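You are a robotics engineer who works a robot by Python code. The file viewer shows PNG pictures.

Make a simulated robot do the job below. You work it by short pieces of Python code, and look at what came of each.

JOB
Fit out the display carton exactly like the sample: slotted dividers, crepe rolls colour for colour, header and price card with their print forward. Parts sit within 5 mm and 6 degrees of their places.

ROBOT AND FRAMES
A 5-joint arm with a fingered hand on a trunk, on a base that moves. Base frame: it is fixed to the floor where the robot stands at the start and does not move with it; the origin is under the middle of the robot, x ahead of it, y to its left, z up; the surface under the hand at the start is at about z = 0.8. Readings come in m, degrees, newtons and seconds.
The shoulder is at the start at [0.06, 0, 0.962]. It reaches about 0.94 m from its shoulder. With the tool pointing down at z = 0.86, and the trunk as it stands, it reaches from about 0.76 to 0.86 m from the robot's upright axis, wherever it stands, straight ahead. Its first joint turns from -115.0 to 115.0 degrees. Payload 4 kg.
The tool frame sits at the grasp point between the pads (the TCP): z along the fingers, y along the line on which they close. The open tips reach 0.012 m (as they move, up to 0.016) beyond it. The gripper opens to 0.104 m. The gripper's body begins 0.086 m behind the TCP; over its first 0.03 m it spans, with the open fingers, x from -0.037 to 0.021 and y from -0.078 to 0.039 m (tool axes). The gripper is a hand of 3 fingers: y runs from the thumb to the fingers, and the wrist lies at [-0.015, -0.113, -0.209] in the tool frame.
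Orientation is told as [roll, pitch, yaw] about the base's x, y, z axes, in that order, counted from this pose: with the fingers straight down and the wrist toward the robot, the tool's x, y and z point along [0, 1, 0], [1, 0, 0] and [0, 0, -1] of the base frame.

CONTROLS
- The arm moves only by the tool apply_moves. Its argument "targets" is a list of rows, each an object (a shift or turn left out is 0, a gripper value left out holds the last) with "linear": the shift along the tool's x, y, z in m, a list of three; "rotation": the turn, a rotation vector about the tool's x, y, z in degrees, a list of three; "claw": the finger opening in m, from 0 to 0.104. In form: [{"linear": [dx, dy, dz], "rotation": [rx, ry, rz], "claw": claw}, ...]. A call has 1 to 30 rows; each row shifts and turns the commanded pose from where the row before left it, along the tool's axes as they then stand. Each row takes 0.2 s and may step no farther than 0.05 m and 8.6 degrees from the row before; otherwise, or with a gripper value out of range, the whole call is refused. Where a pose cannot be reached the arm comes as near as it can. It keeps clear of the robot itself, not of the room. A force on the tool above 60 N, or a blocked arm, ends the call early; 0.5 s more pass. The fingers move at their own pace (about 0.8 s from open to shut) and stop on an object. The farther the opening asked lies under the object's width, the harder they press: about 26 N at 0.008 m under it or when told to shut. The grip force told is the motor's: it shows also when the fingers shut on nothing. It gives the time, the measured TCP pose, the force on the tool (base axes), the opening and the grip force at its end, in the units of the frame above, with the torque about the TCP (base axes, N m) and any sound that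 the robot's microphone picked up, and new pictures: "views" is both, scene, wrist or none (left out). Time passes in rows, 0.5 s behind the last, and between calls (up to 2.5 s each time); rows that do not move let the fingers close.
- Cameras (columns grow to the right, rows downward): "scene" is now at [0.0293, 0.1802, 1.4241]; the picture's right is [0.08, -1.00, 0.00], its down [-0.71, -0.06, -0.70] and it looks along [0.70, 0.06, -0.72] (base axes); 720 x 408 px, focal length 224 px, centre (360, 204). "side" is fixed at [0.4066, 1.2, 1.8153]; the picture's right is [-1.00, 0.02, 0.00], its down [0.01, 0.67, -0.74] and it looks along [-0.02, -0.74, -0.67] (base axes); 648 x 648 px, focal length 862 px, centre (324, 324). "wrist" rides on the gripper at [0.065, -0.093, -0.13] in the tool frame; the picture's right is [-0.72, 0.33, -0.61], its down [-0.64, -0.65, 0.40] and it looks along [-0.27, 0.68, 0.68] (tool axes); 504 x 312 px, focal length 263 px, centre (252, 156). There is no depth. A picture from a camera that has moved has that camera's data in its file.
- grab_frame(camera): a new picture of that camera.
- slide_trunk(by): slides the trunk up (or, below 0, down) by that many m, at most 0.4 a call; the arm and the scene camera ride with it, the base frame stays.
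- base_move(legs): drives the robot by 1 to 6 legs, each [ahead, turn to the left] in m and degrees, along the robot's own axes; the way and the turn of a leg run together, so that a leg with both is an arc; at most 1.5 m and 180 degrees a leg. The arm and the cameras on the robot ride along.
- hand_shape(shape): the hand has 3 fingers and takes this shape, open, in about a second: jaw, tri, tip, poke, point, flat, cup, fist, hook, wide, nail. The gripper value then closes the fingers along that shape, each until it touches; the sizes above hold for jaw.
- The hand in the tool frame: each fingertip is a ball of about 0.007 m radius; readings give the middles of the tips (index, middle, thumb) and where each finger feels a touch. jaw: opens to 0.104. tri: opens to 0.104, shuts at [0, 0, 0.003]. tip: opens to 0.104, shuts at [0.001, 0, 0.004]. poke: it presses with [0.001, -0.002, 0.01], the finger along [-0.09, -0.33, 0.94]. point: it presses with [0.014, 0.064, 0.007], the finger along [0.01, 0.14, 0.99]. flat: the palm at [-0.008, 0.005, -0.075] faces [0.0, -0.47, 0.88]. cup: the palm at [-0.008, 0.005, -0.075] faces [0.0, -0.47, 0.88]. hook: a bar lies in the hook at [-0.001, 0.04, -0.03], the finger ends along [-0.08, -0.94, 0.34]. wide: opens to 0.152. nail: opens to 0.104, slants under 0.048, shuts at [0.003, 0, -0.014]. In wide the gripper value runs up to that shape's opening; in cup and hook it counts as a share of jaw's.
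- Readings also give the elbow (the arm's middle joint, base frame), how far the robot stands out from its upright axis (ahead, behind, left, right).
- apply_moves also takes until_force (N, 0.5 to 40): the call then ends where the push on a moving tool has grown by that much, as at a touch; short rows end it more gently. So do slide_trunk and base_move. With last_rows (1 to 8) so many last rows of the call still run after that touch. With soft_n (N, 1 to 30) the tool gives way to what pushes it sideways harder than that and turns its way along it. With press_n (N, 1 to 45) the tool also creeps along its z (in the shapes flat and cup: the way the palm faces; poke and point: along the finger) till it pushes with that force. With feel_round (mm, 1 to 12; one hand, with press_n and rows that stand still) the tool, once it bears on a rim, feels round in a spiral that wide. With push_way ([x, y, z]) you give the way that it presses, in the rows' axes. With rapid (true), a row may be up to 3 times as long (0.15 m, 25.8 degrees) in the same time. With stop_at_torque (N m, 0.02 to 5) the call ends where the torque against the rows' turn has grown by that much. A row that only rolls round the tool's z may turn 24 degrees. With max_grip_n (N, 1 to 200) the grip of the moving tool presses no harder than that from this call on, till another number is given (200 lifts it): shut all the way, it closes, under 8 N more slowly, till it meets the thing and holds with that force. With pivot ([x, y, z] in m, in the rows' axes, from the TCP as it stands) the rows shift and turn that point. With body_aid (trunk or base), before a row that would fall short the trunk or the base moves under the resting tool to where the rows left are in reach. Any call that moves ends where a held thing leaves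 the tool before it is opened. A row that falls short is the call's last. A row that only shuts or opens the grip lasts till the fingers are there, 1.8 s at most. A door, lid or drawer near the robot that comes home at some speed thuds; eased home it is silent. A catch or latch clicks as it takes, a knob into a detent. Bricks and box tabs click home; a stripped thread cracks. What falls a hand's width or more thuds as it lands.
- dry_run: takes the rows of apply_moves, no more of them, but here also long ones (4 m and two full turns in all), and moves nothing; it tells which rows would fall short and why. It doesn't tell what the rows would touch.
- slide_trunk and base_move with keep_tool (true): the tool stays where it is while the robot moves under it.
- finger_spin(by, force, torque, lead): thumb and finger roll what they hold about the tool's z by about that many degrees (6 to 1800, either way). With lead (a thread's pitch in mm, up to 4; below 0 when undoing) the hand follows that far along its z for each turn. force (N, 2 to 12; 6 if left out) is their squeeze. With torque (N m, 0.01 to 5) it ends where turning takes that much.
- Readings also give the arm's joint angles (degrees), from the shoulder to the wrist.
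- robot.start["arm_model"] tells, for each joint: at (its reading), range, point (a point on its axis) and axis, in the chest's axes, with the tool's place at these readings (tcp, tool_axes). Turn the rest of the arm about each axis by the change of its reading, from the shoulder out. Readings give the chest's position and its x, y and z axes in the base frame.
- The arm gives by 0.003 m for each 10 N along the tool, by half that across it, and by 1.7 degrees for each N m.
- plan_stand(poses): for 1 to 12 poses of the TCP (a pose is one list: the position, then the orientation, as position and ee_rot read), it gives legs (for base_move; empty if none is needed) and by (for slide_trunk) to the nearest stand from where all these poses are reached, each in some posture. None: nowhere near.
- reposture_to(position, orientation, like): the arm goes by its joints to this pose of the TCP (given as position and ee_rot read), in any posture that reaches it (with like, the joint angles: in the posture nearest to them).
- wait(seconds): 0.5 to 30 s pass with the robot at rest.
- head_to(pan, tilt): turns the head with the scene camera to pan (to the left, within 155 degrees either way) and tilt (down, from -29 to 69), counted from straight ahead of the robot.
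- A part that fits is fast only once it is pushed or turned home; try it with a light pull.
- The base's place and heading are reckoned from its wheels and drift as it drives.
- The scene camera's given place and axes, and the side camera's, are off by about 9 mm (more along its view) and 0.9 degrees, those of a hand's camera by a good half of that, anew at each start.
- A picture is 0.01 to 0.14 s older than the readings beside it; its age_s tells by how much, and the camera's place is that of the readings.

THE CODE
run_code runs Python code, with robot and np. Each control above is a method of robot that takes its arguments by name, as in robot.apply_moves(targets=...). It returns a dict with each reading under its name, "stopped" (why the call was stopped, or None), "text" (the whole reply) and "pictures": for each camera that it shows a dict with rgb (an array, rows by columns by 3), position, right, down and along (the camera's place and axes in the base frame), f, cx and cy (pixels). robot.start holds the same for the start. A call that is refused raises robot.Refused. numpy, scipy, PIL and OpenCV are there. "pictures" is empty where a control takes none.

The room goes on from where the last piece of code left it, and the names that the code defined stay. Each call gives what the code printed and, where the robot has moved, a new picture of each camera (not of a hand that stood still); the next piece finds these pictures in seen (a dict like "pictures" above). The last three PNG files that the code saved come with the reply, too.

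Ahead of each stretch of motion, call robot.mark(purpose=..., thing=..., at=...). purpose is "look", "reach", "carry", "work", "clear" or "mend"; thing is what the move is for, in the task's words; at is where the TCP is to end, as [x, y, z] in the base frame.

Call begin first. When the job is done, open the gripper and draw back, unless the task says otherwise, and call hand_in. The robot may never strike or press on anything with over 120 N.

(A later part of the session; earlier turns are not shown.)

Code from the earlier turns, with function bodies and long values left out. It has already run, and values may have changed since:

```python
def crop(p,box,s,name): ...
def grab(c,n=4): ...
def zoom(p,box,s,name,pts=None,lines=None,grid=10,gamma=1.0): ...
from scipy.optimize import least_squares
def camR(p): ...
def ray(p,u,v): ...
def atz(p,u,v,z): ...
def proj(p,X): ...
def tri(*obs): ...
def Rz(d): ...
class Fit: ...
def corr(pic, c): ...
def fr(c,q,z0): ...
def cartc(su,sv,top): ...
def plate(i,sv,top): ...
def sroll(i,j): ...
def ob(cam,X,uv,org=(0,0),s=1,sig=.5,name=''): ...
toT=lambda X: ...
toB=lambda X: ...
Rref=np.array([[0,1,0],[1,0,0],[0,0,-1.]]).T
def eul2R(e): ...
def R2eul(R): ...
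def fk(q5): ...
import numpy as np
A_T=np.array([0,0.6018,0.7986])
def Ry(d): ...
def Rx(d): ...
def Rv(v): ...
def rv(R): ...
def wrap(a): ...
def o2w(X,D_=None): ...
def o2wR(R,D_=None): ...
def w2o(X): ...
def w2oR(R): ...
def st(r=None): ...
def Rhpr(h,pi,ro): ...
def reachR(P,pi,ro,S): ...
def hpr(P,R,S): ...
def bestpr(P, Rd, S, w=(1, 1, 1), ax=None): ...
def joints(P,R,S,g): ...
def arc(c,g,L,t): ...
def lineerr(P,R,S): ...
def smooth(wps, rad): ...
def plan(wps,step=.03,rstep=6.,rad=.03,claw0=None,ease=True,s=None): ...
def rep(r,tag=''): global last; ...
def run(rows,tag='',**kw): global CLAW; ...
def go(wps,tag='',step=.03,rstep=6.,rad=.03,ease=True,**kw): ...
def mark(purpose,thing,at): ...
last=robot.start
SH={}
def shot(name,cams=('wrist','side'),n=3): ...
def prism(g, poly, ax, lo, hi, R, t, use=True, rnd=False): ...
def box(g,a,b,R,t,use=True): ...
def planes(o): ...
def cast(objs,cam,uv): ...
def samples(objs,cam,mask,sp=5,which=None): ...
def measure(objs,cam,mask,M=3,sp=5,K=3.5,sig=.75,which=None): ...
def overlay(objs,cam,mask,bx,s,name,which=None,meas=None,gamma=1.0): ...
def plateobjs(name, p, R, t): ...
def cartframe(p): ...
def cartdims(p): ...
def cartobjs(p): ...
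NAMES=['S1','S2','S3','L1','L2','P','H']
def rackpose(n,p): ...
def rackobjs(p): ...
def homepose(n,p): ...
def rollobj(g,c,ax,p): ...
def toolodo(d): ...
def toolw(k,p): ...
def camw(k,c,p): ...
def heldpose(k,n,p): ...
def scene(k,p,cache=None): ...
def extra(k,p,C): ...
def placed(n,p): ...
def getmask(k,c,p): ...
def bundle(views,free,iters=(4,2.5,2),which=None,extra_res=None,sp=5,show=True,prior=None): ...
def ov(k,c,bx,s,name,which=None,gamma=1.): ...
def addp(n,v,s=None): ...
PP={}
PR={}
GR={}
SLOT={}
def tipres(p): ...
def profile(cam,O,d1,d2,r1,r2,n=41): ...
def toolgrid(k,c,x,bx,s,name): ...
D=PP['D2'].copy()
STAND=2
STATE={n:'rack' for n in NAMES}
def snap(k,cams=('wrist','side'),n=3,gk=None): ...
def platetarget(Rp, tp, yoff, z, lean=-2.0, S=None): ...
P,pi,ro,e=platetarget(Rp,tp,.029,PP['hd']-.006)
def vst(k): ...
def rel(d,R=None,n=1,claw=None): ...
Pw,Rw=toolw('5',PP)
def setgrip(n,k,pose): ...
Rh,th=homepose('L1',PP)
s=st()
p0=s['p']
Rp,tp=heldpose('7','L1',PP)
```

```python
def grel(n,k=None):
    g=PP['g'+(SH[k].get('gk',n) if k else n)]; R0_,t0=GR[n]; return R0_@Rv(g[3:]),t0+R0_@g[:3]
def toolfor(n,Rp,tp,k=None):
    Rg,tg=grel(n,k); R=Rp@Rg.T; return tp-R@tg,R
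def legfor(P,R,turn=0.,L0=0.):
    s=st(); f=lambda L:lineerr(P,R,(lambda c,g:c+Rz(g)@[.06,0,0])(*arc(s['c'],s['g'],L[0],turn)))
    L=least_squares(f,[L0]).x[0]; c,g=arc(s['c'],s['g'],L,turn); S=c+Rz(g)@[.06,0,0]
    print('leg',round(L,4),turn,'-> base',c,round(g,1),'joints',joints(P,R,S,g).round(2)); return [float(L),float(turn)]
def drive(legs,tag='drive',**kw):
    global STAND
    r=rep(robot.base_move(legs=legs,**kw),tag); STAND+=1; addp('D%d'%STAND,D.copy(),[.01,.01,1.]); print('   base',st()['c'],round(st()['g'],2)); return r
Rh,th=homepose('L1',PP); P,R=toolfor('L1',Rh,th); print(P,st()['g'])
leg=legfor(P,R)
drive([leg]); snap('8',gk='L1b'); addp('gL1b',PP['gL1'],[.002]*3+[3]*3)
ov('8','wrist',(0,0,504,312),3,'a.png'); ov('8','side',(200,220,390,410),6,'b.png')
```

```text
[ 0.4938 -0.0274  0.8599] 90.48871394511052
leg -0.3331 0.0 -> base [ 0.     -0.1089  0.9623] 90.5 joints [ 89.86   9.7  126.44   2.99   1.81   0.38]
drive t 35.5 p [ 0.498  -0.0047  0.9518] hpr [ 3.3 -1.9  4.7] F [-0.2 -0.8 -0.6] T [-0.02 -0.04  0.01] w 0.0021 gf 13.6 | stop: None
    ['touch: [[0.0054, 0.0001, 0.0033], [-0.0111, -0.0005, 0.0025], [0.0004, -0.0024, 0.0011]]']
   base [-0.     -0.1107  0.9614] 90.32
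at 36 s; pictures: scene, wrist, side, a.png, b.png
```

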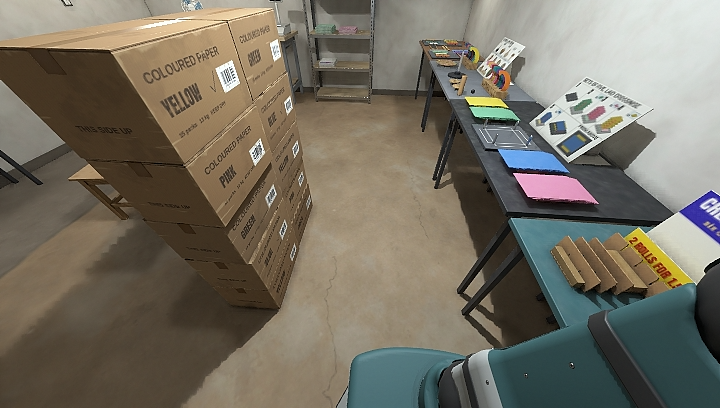

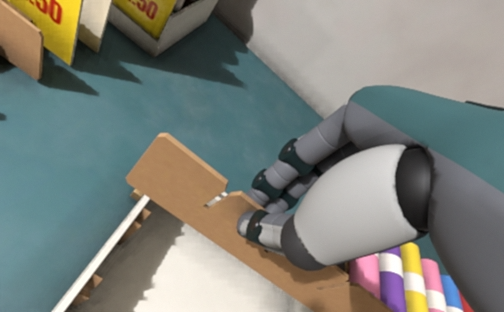

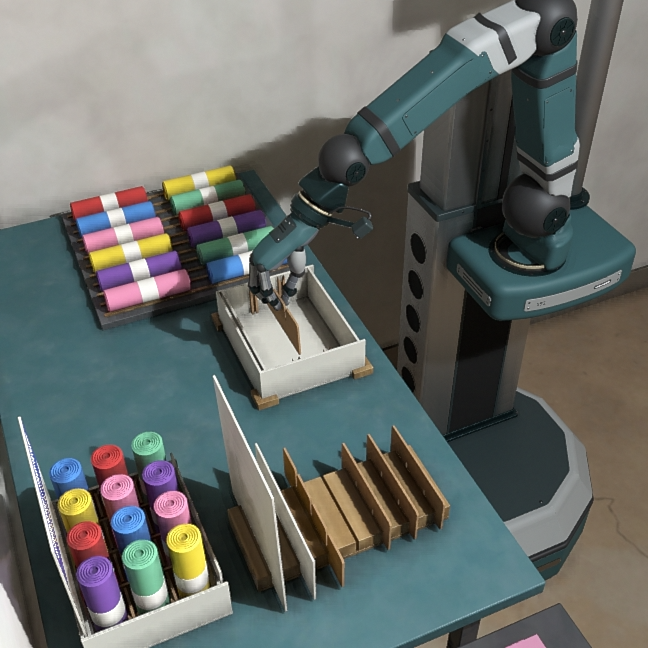

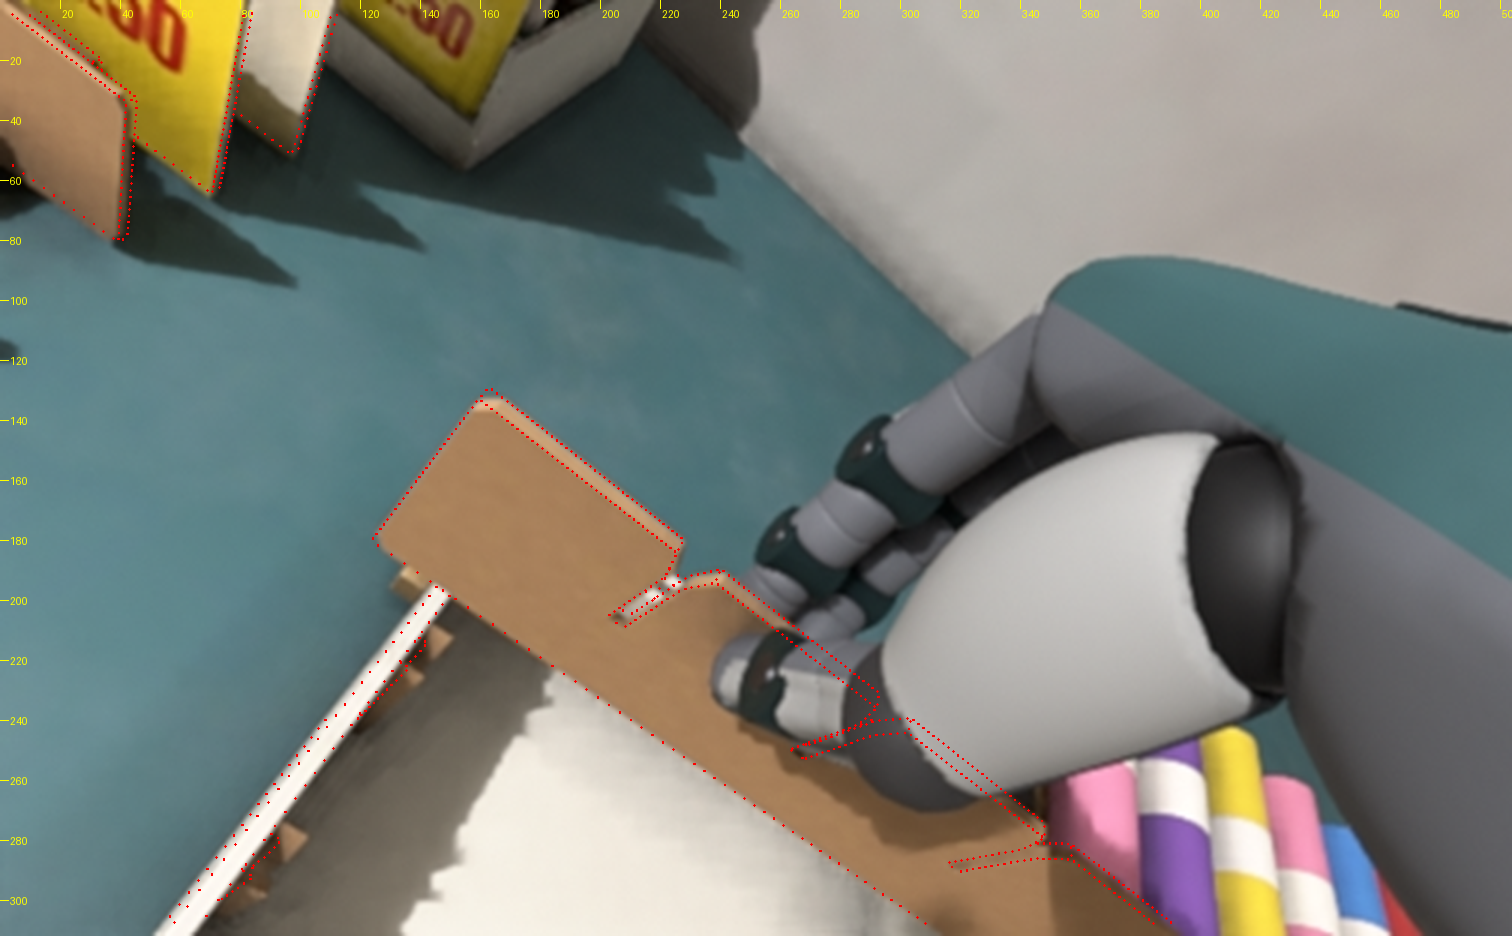

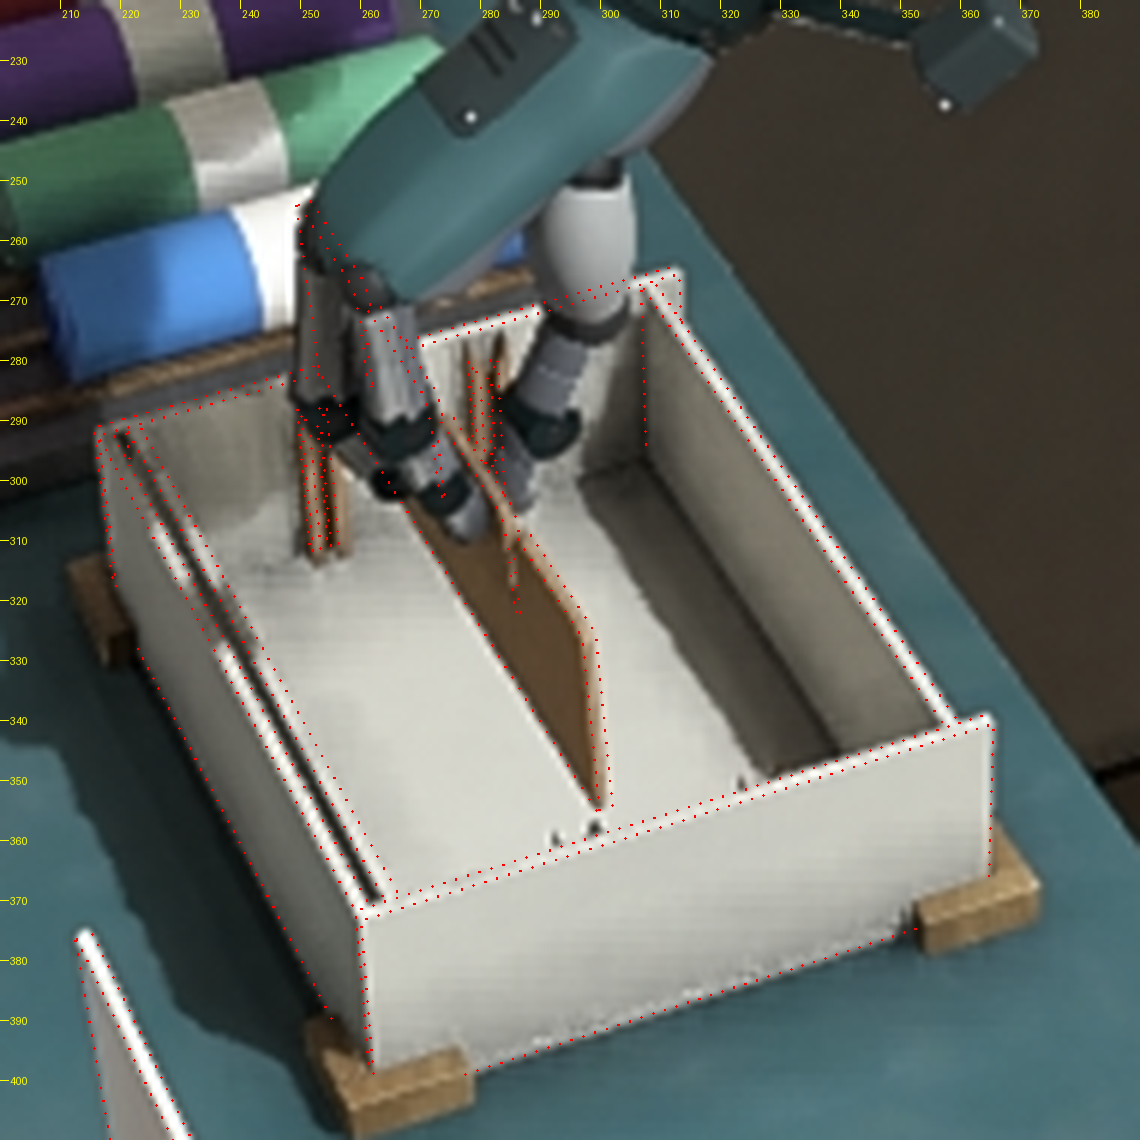

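```python
def hover(n,k,Rp,tp,w=(1,1,1),s=None):
    # tool pose that puts the held plate at (Rp,tp), as near as this stand allows
    s=s or vst(k); Rg,tg=grel(n,k); P,R=toolfor(n,Rp,tp,k)
    for i in range(3):
        pi,ro,e=bestpr(P,R,s['S'],w=w,ax=Rp); R2=reachR(P,pi,ro,s['S']); P=tp-R2@tg
    print('target',P,round(pi,2),round(ro,2),'left error (in-plane, lean, yaw)',e.round(2)); return P,pi,ro,s
def gov(wps,s,tag='',step=.03,rstep=6.,rad=.03,ease=True,**kw):
    rows=plan(wps,step,rstep,rad,ease=ease,s=s)
    if plan.bad: raise Exception('joint limit')
    return run(rows,tag,**kw)
def report(k,n,pose=None):
    Rh,th=pose or homepose(n,PP); Rp,tp=heldpose(k,n,PP); L={'L':PP['Ll'],'S':PP['Ls'],'P':PP['Lp'],'H':PP['Lh']}[n[0]]
    print(n,'rel home mm',((tp-th)@Rh*1e3).round(1),'deg',rv(Rh.T@Rp).round(2),'ends',[((tp+Rp@[0,s*L/2,0]-th)@Rh*1e3-[0,s*L/2*1e3,0]).round(1) for s in (1,-1)])
bundle([('8','wrist'),('8','side'),('7','wrist')],['D3','e8','gL1b'],iters=(3,2),which={None:None,('7','wrist'):'B'}); D=PP['D3'].copy(); report('8','L1')
Rh,th=homepose('L1',PP)
P,pi,ro,s=hover('L1','8',Rh,th+[0,0,.073],w=(.5,1,2))
gov([[*P,pi,ro]],s,'hover',step=.015)
snap('9',gk='L1b')
bundle([('8','wrist'),('8','side'),('9','wrist'),('9','side')],['D3','e8','e9','gL1b'],iters=(3,2)); report('9','L1')
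ov('9','wrist',(30,130,230,312),7,'a.png')
```

```text
D3 [ 0.0008 -0.0002 -1.3615] +- [0.0007 0.001  0.0948]
e8 [ 0.     -0.      0.0001  0.0118 -0.0258  0.0012] +- [0.0006 0.0006 0.0003 0.0614 0.0734 0.0796]
gL1b [-0.0026  0.0016  0.0001  1.7736  1.9233  0.7445] +- [0.0003 0.0002 0.0006 0.3277 0.2178 0.2144]
[('8', 'wrist', 289, 0.14), ('8', 'side', 749, 0.15), ('7', 'wrist', 71, 0.36)]
L1 rel home mm [ 3.3 24.5 91.9] deg [1.82 1.72 0.55] ends [array([ 2.4, 24.4, 95.2]), array([ 4.2, 24.6, 88.7])]
target [ 0.4946 -0.0277  0.9321] -3.62 2.04 left error (in-plane, lean, yaw) [0.28 0.   0.01]
hover t 36.8 p [ 0.495  -0.028   0.9323] hpr [ 0.9 -3.7  2. ] F [ 0.6 -0.9 -0.7] T [0.   0.01 0.02] w 0.0008 gf 13.9 | stop: None
    ['touch: [[0.0056, -0.0003, 0.0029], [-0.0108, 0.0, 0.0034], [0.0, -0.0026, 0.0031]]', "joints allow a turn about the tool's z of: [0.0, 0.0]"]
D3 [ 0.0002  0.0007 -1.4075] +- [0.0005 0.0007 0.0653]
e8 [ 0.0004 -0.0004  0.0003  0.0167 -0.0415  0.0159] +- [0.0004 0.0004 0.0003 0.0603 0.0727 0.0615]
e9 [-0.0004  0.0004  0.0003  0.057  -0.0176 -0.012 ] +- [0.0004 0.0004 0.0003 0.0641 0.0735 0.0613]
gL1b [-0.0024  0.0012  0.      1.5248  1.911   0.6889] +- [0.0002 0.0002 0.0004 0.2327 0.1675 0.1638]
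[('8', 'wrist', 289, 0.2), ('8', 'side', 749, 0.14), ('9', 'wrist', 261, 0.17), ('9', 'side', 754, 0.14)]
L1 rel home mm [ 0.1  0.4 72.8] deg [ 0.06 -0.12 -0.01] ends [array([ 0.1,  0.4, 73. ]), array([ 0. ,  0.4, 72.7])]
at 37 s; pictures: scene, wrist, side, a.png
```

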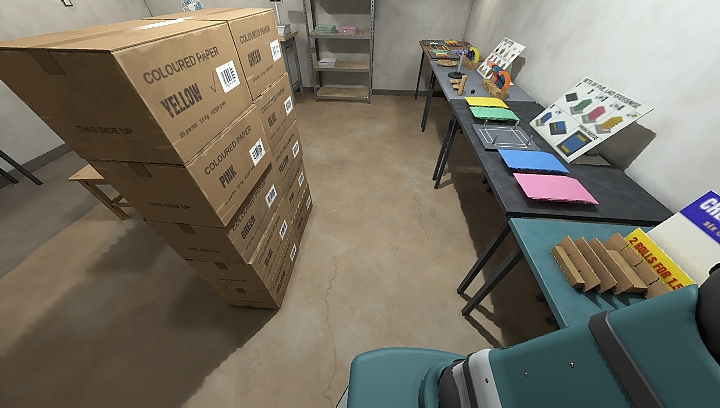

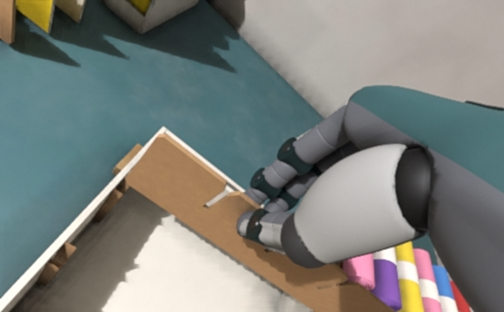

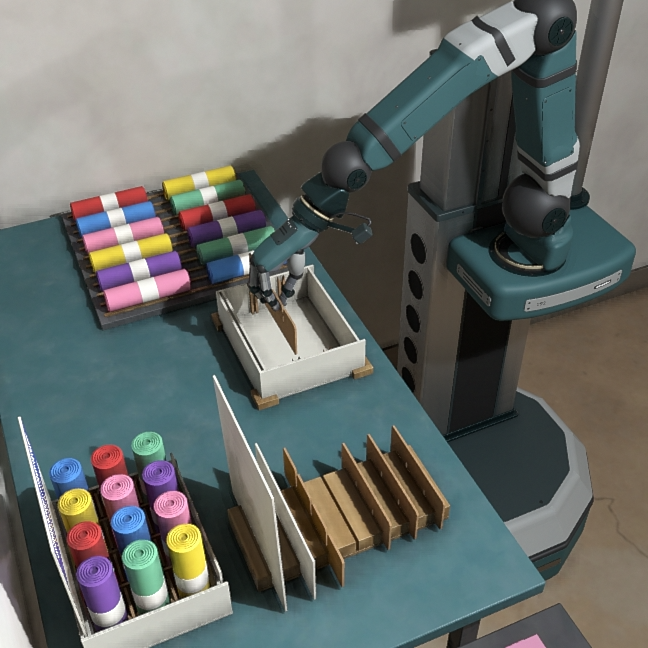

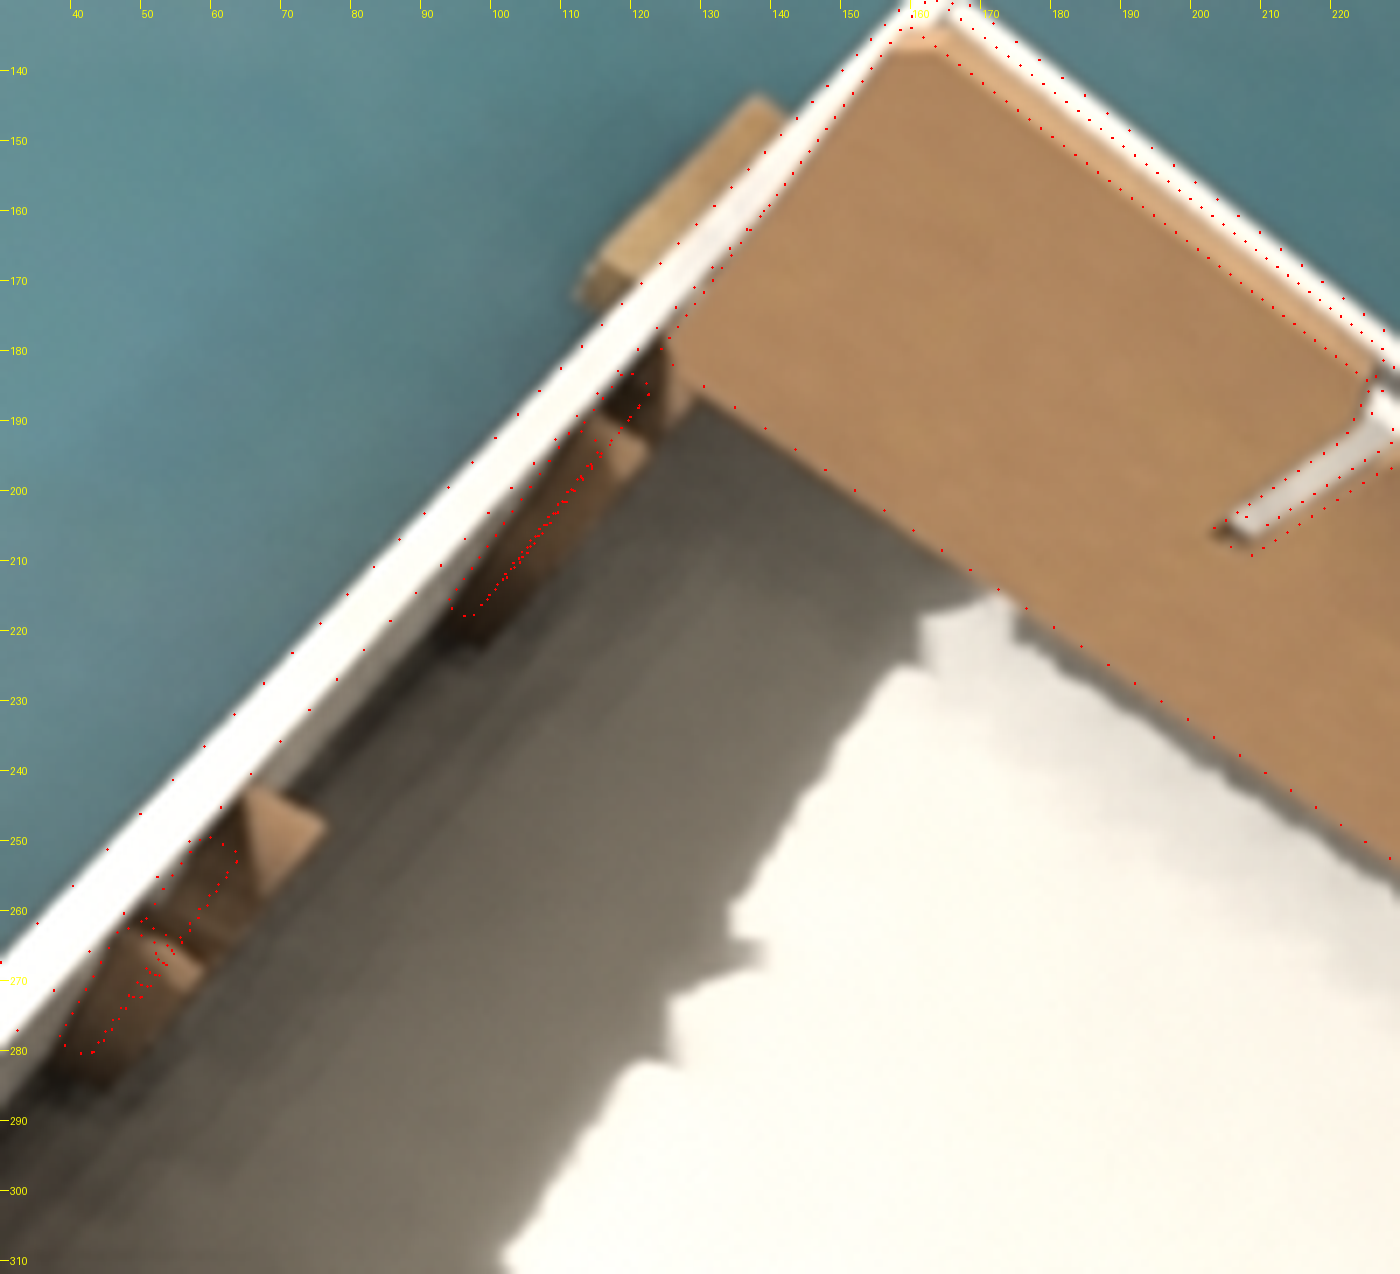

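```python
PP['guide']=np.array([.004,.004,.008,.062,.009]); PR['guide']=(PP['guide'].copy(),np.array([.0005,.0005,.0005,.003,.003]))
Pw,Rw=toolw('9',PP)
run(rel([0,-.0003,-.075],Rw,15),'insert',until_force=4)
snap('10',gk='L1c'); addp('gL1c',PP['gL1b'],[.002]*3+[3]*3)
bundle([('10','wrist'),('10','side')],['e10','gL1c'],iters=(3,2)); report('10','L1')
ov('10','side',(210,240,380,400),6,'b.png',which='L')
```

```text
insert t 40.6 p [ 0.495  -0.0277  0.8585] hpr [ 1.  -3.7  2.1] F [-0.9 -0.3  1.5] T [-0.01  0.01  0.  ] w 0.0017 gf 13.8 | stop: stopped in row 15: the force on the tool changed by as much as was asked; the commanded pose now lies on the row's line, as far along as the tool got
    ['touch: [[0.006, -0.0001, 0.0033], [-0.0109, 0.0019, 0.0025], [0.0001, -0.0034, 0.0028]]', "joints allow a turn about the tool's z of: [0.0, 0.0]", "stopped in row 15: the force on the tool changed by as much as was asked; the commanded pose now lies on the row's line, as far along as the tool got"]
e10 [ 0.     -0.0001  0.0007  0.0008  0.0124 -0.0204] +- [0.0002 0.     0.0002 0.0711 0.0778 0.0404]
gL1c [-0.0028  0.0012 -0.0005  1.5578  2.8749  0.6038] +- [0.0008 0.0009 0.0014 1.0371 1.2486 0.9385]
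[('10', 'wrist', 241, 0.15), ('10', 'side', 712, 0.13)]
L1 rel home mm [-0.4 -0.  -0.4] deg [ 0.02  0.86 -0.07] ends [array([-0.2, -0. , -0.4]), array([-0.5, -0. , -0.4])]
at 41 s; pictures: scene, wrist, side, b.png
```

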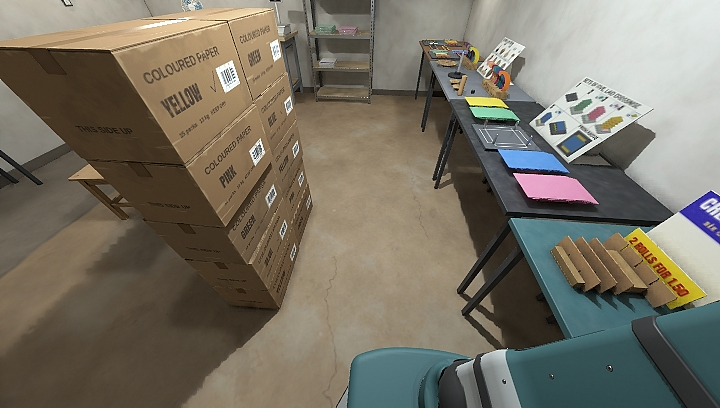

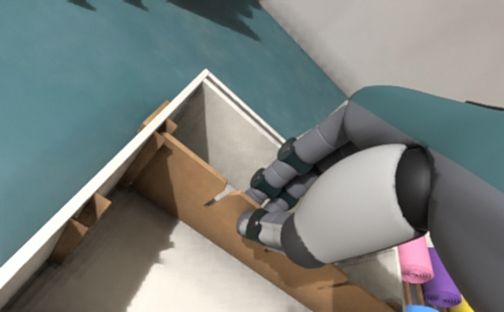

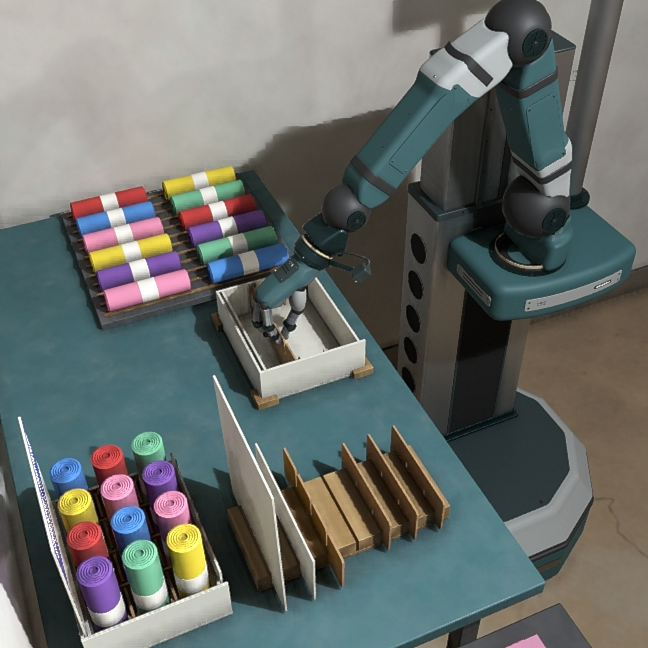

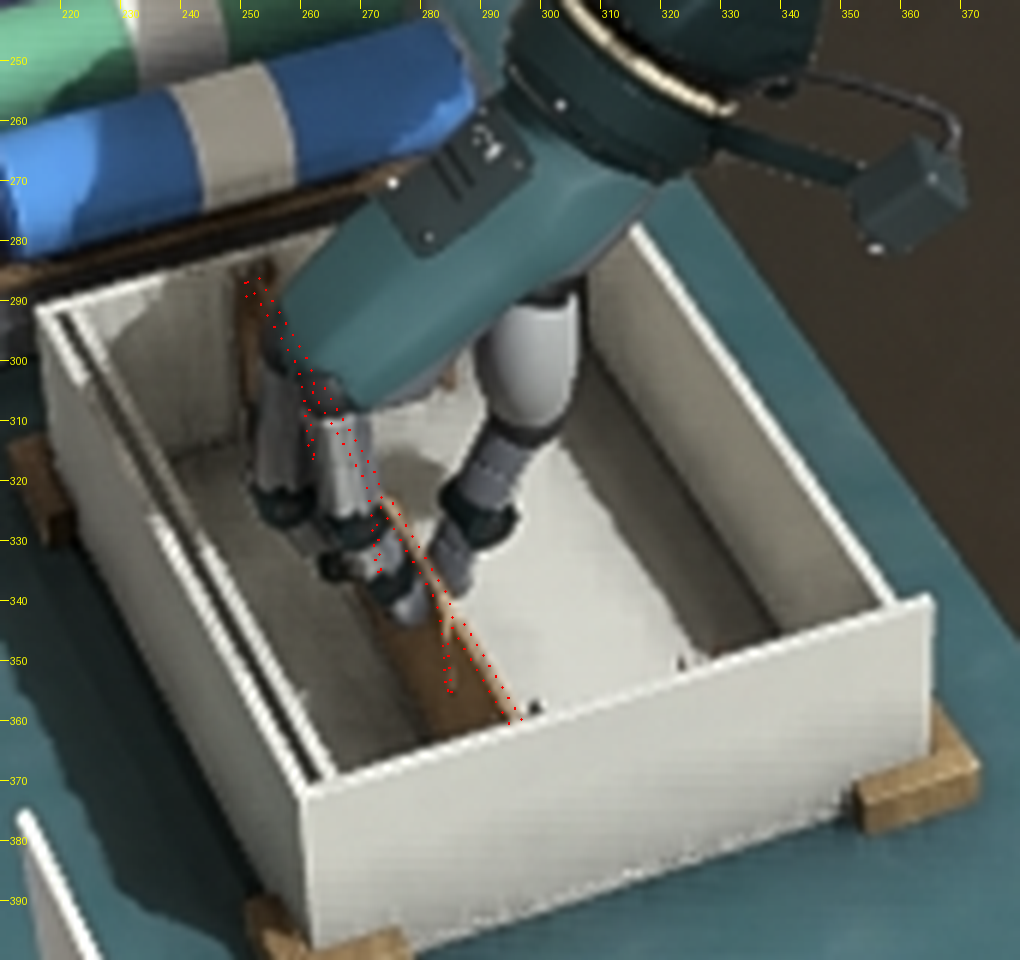

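```python
s=st(); mark('clear','long slotted divider',s['p']+[0,0,.055])
rows=[dict(claw=.014),dict(claw=.014)]; CLAW=.014
run(rows+plan([[*(s['p']+[0,0,.055])]],step=.025),'release'); STATE['L1']='home'; addp('hL1',np.zeros(6),[.0006,.002,.001,.3,1,.3])
snap('11')
Rp,tp=rackpose('L2',PP); P=tp+Rp@[0,.012,PP['hd']-.004]; mark('reach','long slotted divider',P)
rep(robot.hand_shape(shape='tip'),'tip'); CLAW=.104; print(last['fingertips'])
leg=legfor(P,Rp@Ry(-3)@Rref); drive([leg])
s=st(); P,pi,ro,e=platetarget(Rp,tp,.012,PP['hd']-.004,lean=-3); print(P,pi,ro,e)
go([[.53,P[1],s['p'][2]+.002,pi,ro,.012],[P[0]-.012,P[1],.912,pi,ro,.012]],'over L2',step=.012)
snap('12'); print(last['fingertips'])
bundle([('12','wrist')],['D%d'%STAND,'e12'],iters=(4,2)); D=PP['D%d'%STAND].copy()
toolgrid('12','side',.008,(280,420,370,520),10,'a.png'); ov('12','wrist',(120,60,400,312),4,'b.png')
```

```text
release t 42.9 p [ 0.4947 -0.0302  0.9152] hpr [ 0.6 -3.7  1.9] F [ 0.2 -0.4 -0.1] T [ 0.    0.01 -0.01] w 0.0164 gf 0.1 | stop: None
    ["joints allow a turn about the tool's z of: [0.0, 0.0]"]
tip t 43.8 p [ 0.4948 -0.0303  0.9153] hpr [ 0.6 -3.7  1.9] F [0.1 0.1 0.3] T [-0.02  0.01  0.02] w 0.0943 gf 0.1 | stop: None
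[[0.0002, 0.0565, 0.0033], [-0.0089, -0.004, -0.0458], [0.0002, -0.0575, 0.0021]]
leg 0.3537 0.0 -> base [-0.0011  0.2418  0.9614] 90.4 joints [ 90.66  21.12 108.48  10.15   0.     0.47]
drive t 46.3 p [0.4896 0.3221 0.9153] hpr [ 0.8 -3.7  1.7] F [-0.4 -1.   0.1] T [-0.01  0.    0.01] w 0.0936 gf 0.0 | stop: None
   base [-0.0028  0.2382  0.9625] 90.81
[0.5779 0.3146 0.8647] -3.249137658327202 0.43477248714385763 [ 0.2809  0.     -0.    ]
over L2 t 48.6 p [0.5665 0.3156 0.911 ] hpr [ 0.1 -3.1  0.5] F [-0.6  0.4  0.3] T [-0.01 -0.01 -0.01] w 0.0158 gf 0.0 | stop: None
    ["joints allow a turn about the tool's z of: [0.0, 0.0]"]
[[0.0015, 0.0118, 0.0033], [-0.009, -0.0044, -0.0465], [-0.0002, -0.0155, 0.0023]]
D4 [-0.0006  0.0016 -1.6878] +- [0.0009 0.0012 0.1036]
e12 [-0.      0.      0.0003 -0.0432  0.0559 -0.0037] +- [0.0006 0.0006 0.0002 0.0677 0.0738 0.0794]
[('12', 'wrist', 307, 0.23)]
at 49 s; pictures: scene, wrist, side, a.png, b.png
```

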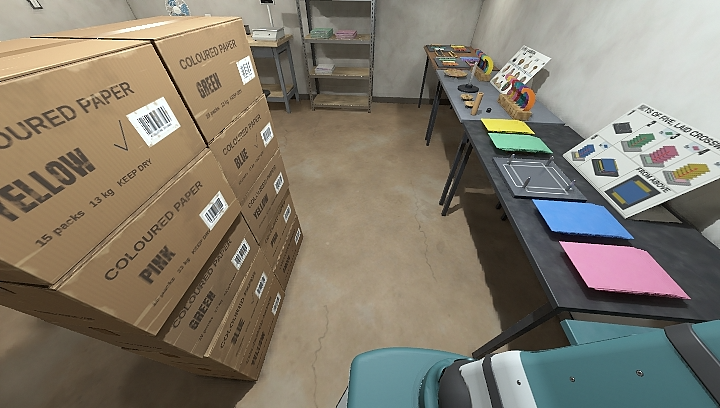

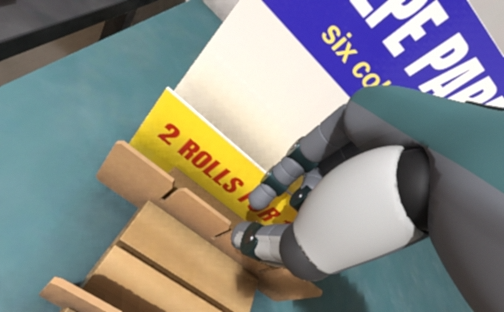

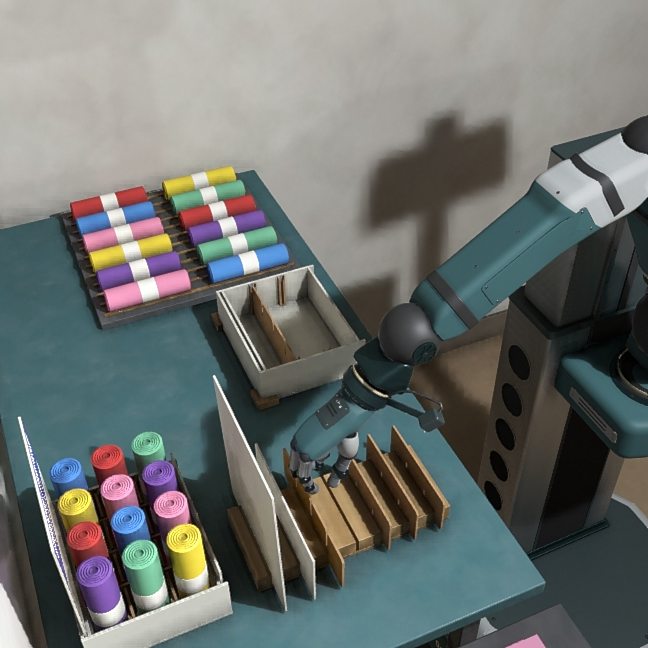

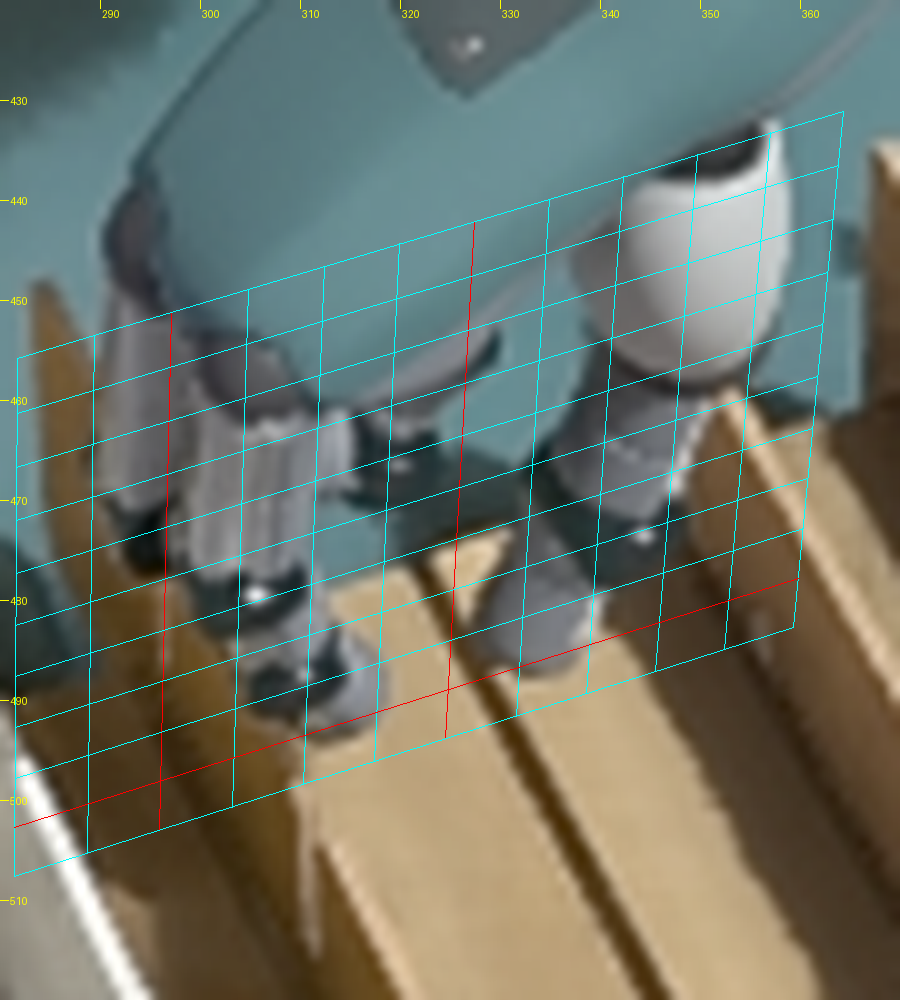

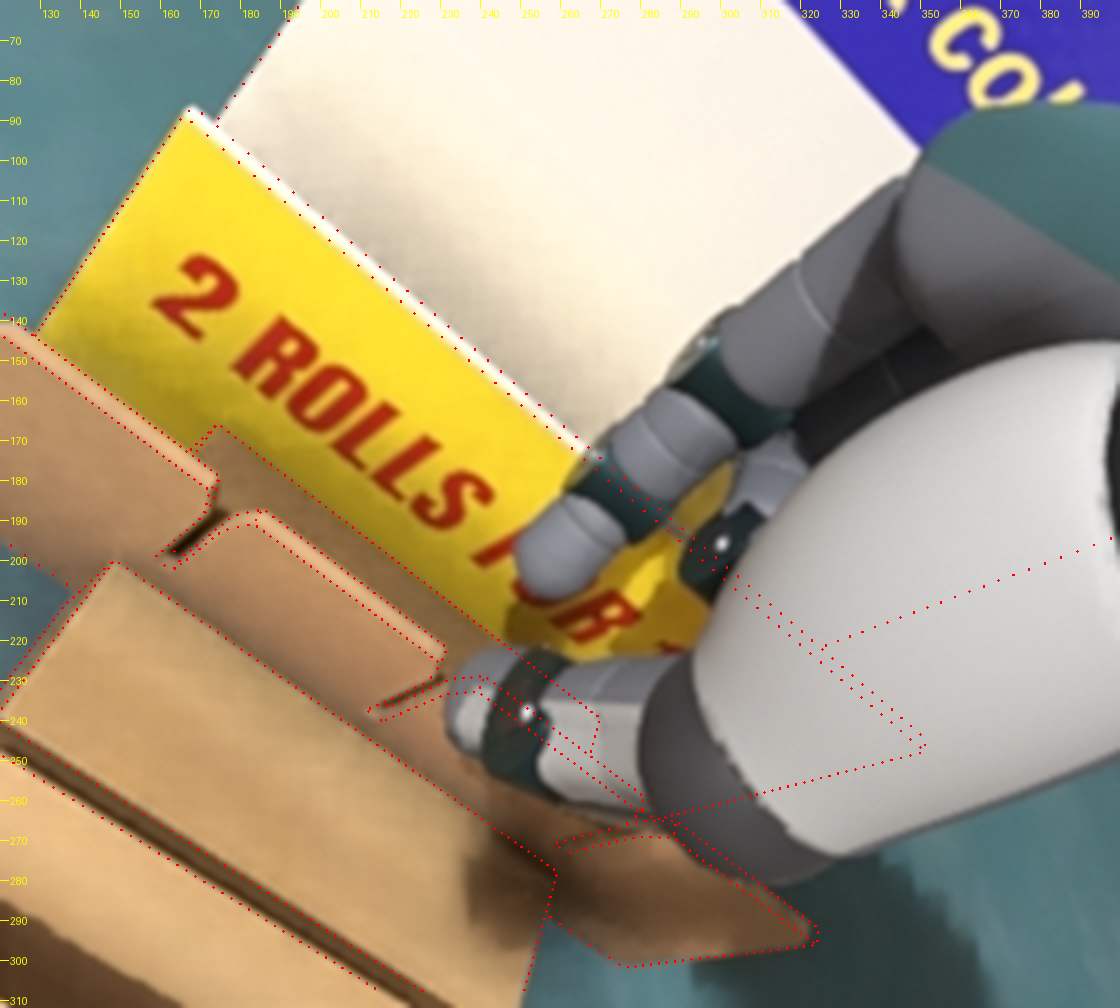

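```python
s=vst('12'); Rp,tp=rackpose('L2',PP); P,pi,ro,e=platetarget(Rp,tp,.012,PP['hd']-.0035,lean=-5,S=s['S']); P=P+[-.0012,0,0]; print(P,pi,ro,e)
gov([[*(P+[0,0,.022]),pi,ro],[*P]],s,'down',step=.006,rad=.01,ease=False,until_force=2.5)
snap('13'); bundle([('13','wrist')],['e13'],iters=(2,),prior={'e13':(np.zeros(6),np.array([.002]*3+[.15]*3))},show=False)
Pw,Rw=toolw('13',PP); print((Pw-tp)@Rp)
if not last['stopped']:
    run([dict(claw=0.0)],'shut',max_grip_n=14); print(last['fingertips'])
    setgrip('L2','13',(Rp,tp))
    Rh,th=homepose('L2',PP); mark('carry','long slotted divider',th+Rh@[0,.012,.057])
    run(rel([0,0,.012],Rw,2),'lift a little')
    STATE['L2']='held'; snap('14')
    bundle([('14','wrist'),('14','side')],['e14','gL2'],iters=(5,3,2),prior={'e14':(np.zeros(6),np.array([.002]*3+[.15]*3))}); report('14','L2',(Rp,tp))
```

```text
[0.5767 0.3146 0.8652] -5.248629159583482 0.26574437318758914 [ 0.1787  0.     -0.    ]
down t 50.9 p [0.5774 0.3144 0.8666] hpr [-0.1 -5.4  0.3] F [-0.1 -0.2  0.4] T [ 0.01  0.02 -0.02] w 0.0126 gf 0.1 | stop: None
    ["joints allow a turn about the tool's z of: [0.0, 0.0]"]
[('13', 'wrist', 282, 0.29)]
[-0.001   0.0111  0.0589]
shut t 52.0 p [0.5773 0.3145 0.8665] hpr [-0.1 -5.3  0.3] F [ 1.  -0.5  0. ] T [-0.   -0.03 -0.03] w 0.0008 gf 14.1 | stop: None
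    ['mean force: [-0.22, -0.19, 0.24]', 'touch: [[0.0005, 0.0013, 0.0029], -, [-0.0003, -0.0013, 0.0027]]', "joints allow a turn about the tool's z of: [0.0, 0.0]"]
[[0.0007, 0.0045, 0.0043], [-0.0086, -0.0043, -0.0491], [0.0005, -0.0066, 0.0034]]
lift a little t 52.8 p [0.5771 0.3144 0.8792] hpr [-0.1 -5.3  0.3] F [ 0.3  0.3 -0.8] T [ 0.02 -0.04 -0.01] w 0.0007 gf 14.0 | stop: None
    ['touch: [[0.0023, 0.0017, 0.0029], -, [0.0012, -0.0005, 0.0025]]', "joints allow a turn about the tool's z of: [0.0, 0.0]"]
e14 [-0.0005 -0.001  -0.0006 -0.0204  0.0086  0.0049] +- [0.0001 0.0001 0.0002 0.104  0.1409 0.0706]
gL2 [-0.0002  0.0007  0.0007  0.5588 -0.221   0.1422] +- [0.0005 0.0003 0.0005 0.3572 0.2412 0.323 ]
[('14', 'wrist', 284, 0.21), ('14', 'side', 660, 0.16)]
L2 rel home mm [-0.6  0.6 12. ] deg [ 0.68 -0.32  0.19] ends [array([-1. ,  0.6, 13.2]), array([-0.3,  0.6, 10.8])]
at 53 s; pictures: scene, wrist, side
```

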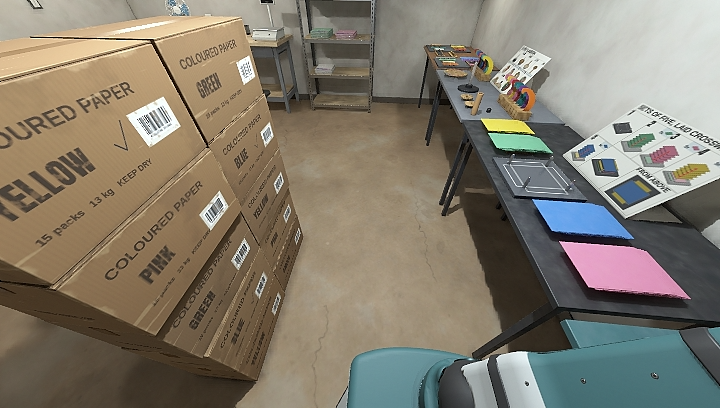

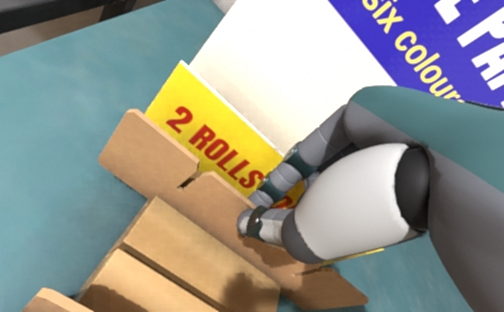

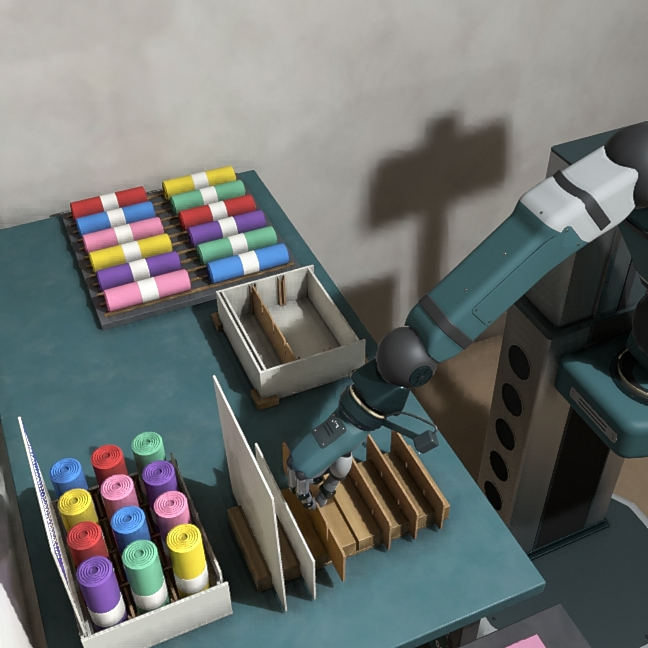

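```python
p0=st()['p']
go([[*(p0+[0,0,.025])],[.565,p0[1],p0[2]+.075],[.445,p0[1]-.005,p0[2]+.08]],'lift',step=.018,rad=.015)
snap('15',gk='L2b'); addp('gL2b',PP['gL2'],[.004]*3+[5]*3); print(last['fingertips'])
ov('15','wrist',(40,40,420,312),3,'a.png',which='L2'); ov('15','side',(320,370,460,530),5,'b.png',which='L2')
```

```text
lift t 55.7 p [0.4454 0.3086 0.9584] hpr [-0.9 -5.6 -0.3] F [-0.3  0.  -0.8] T [-0.01  0.02  0.  ] w 0.0007 gf 13.6 | stop: None
    ['touch: [[0.0011, 0.0016, 0.0028], -, [0.0006, -0.0017, 0.003]]', "joints allow a turn about the tool's z of: [0.0, 0.0]"]
[[0.002, 0.0057, 0.0042], [-0.0091, -0.0022, -0.059], [-0.0005, -0.006, 0.0017]]
at 56 s; pictures: scene, wrist, side, a.png, b.png
```

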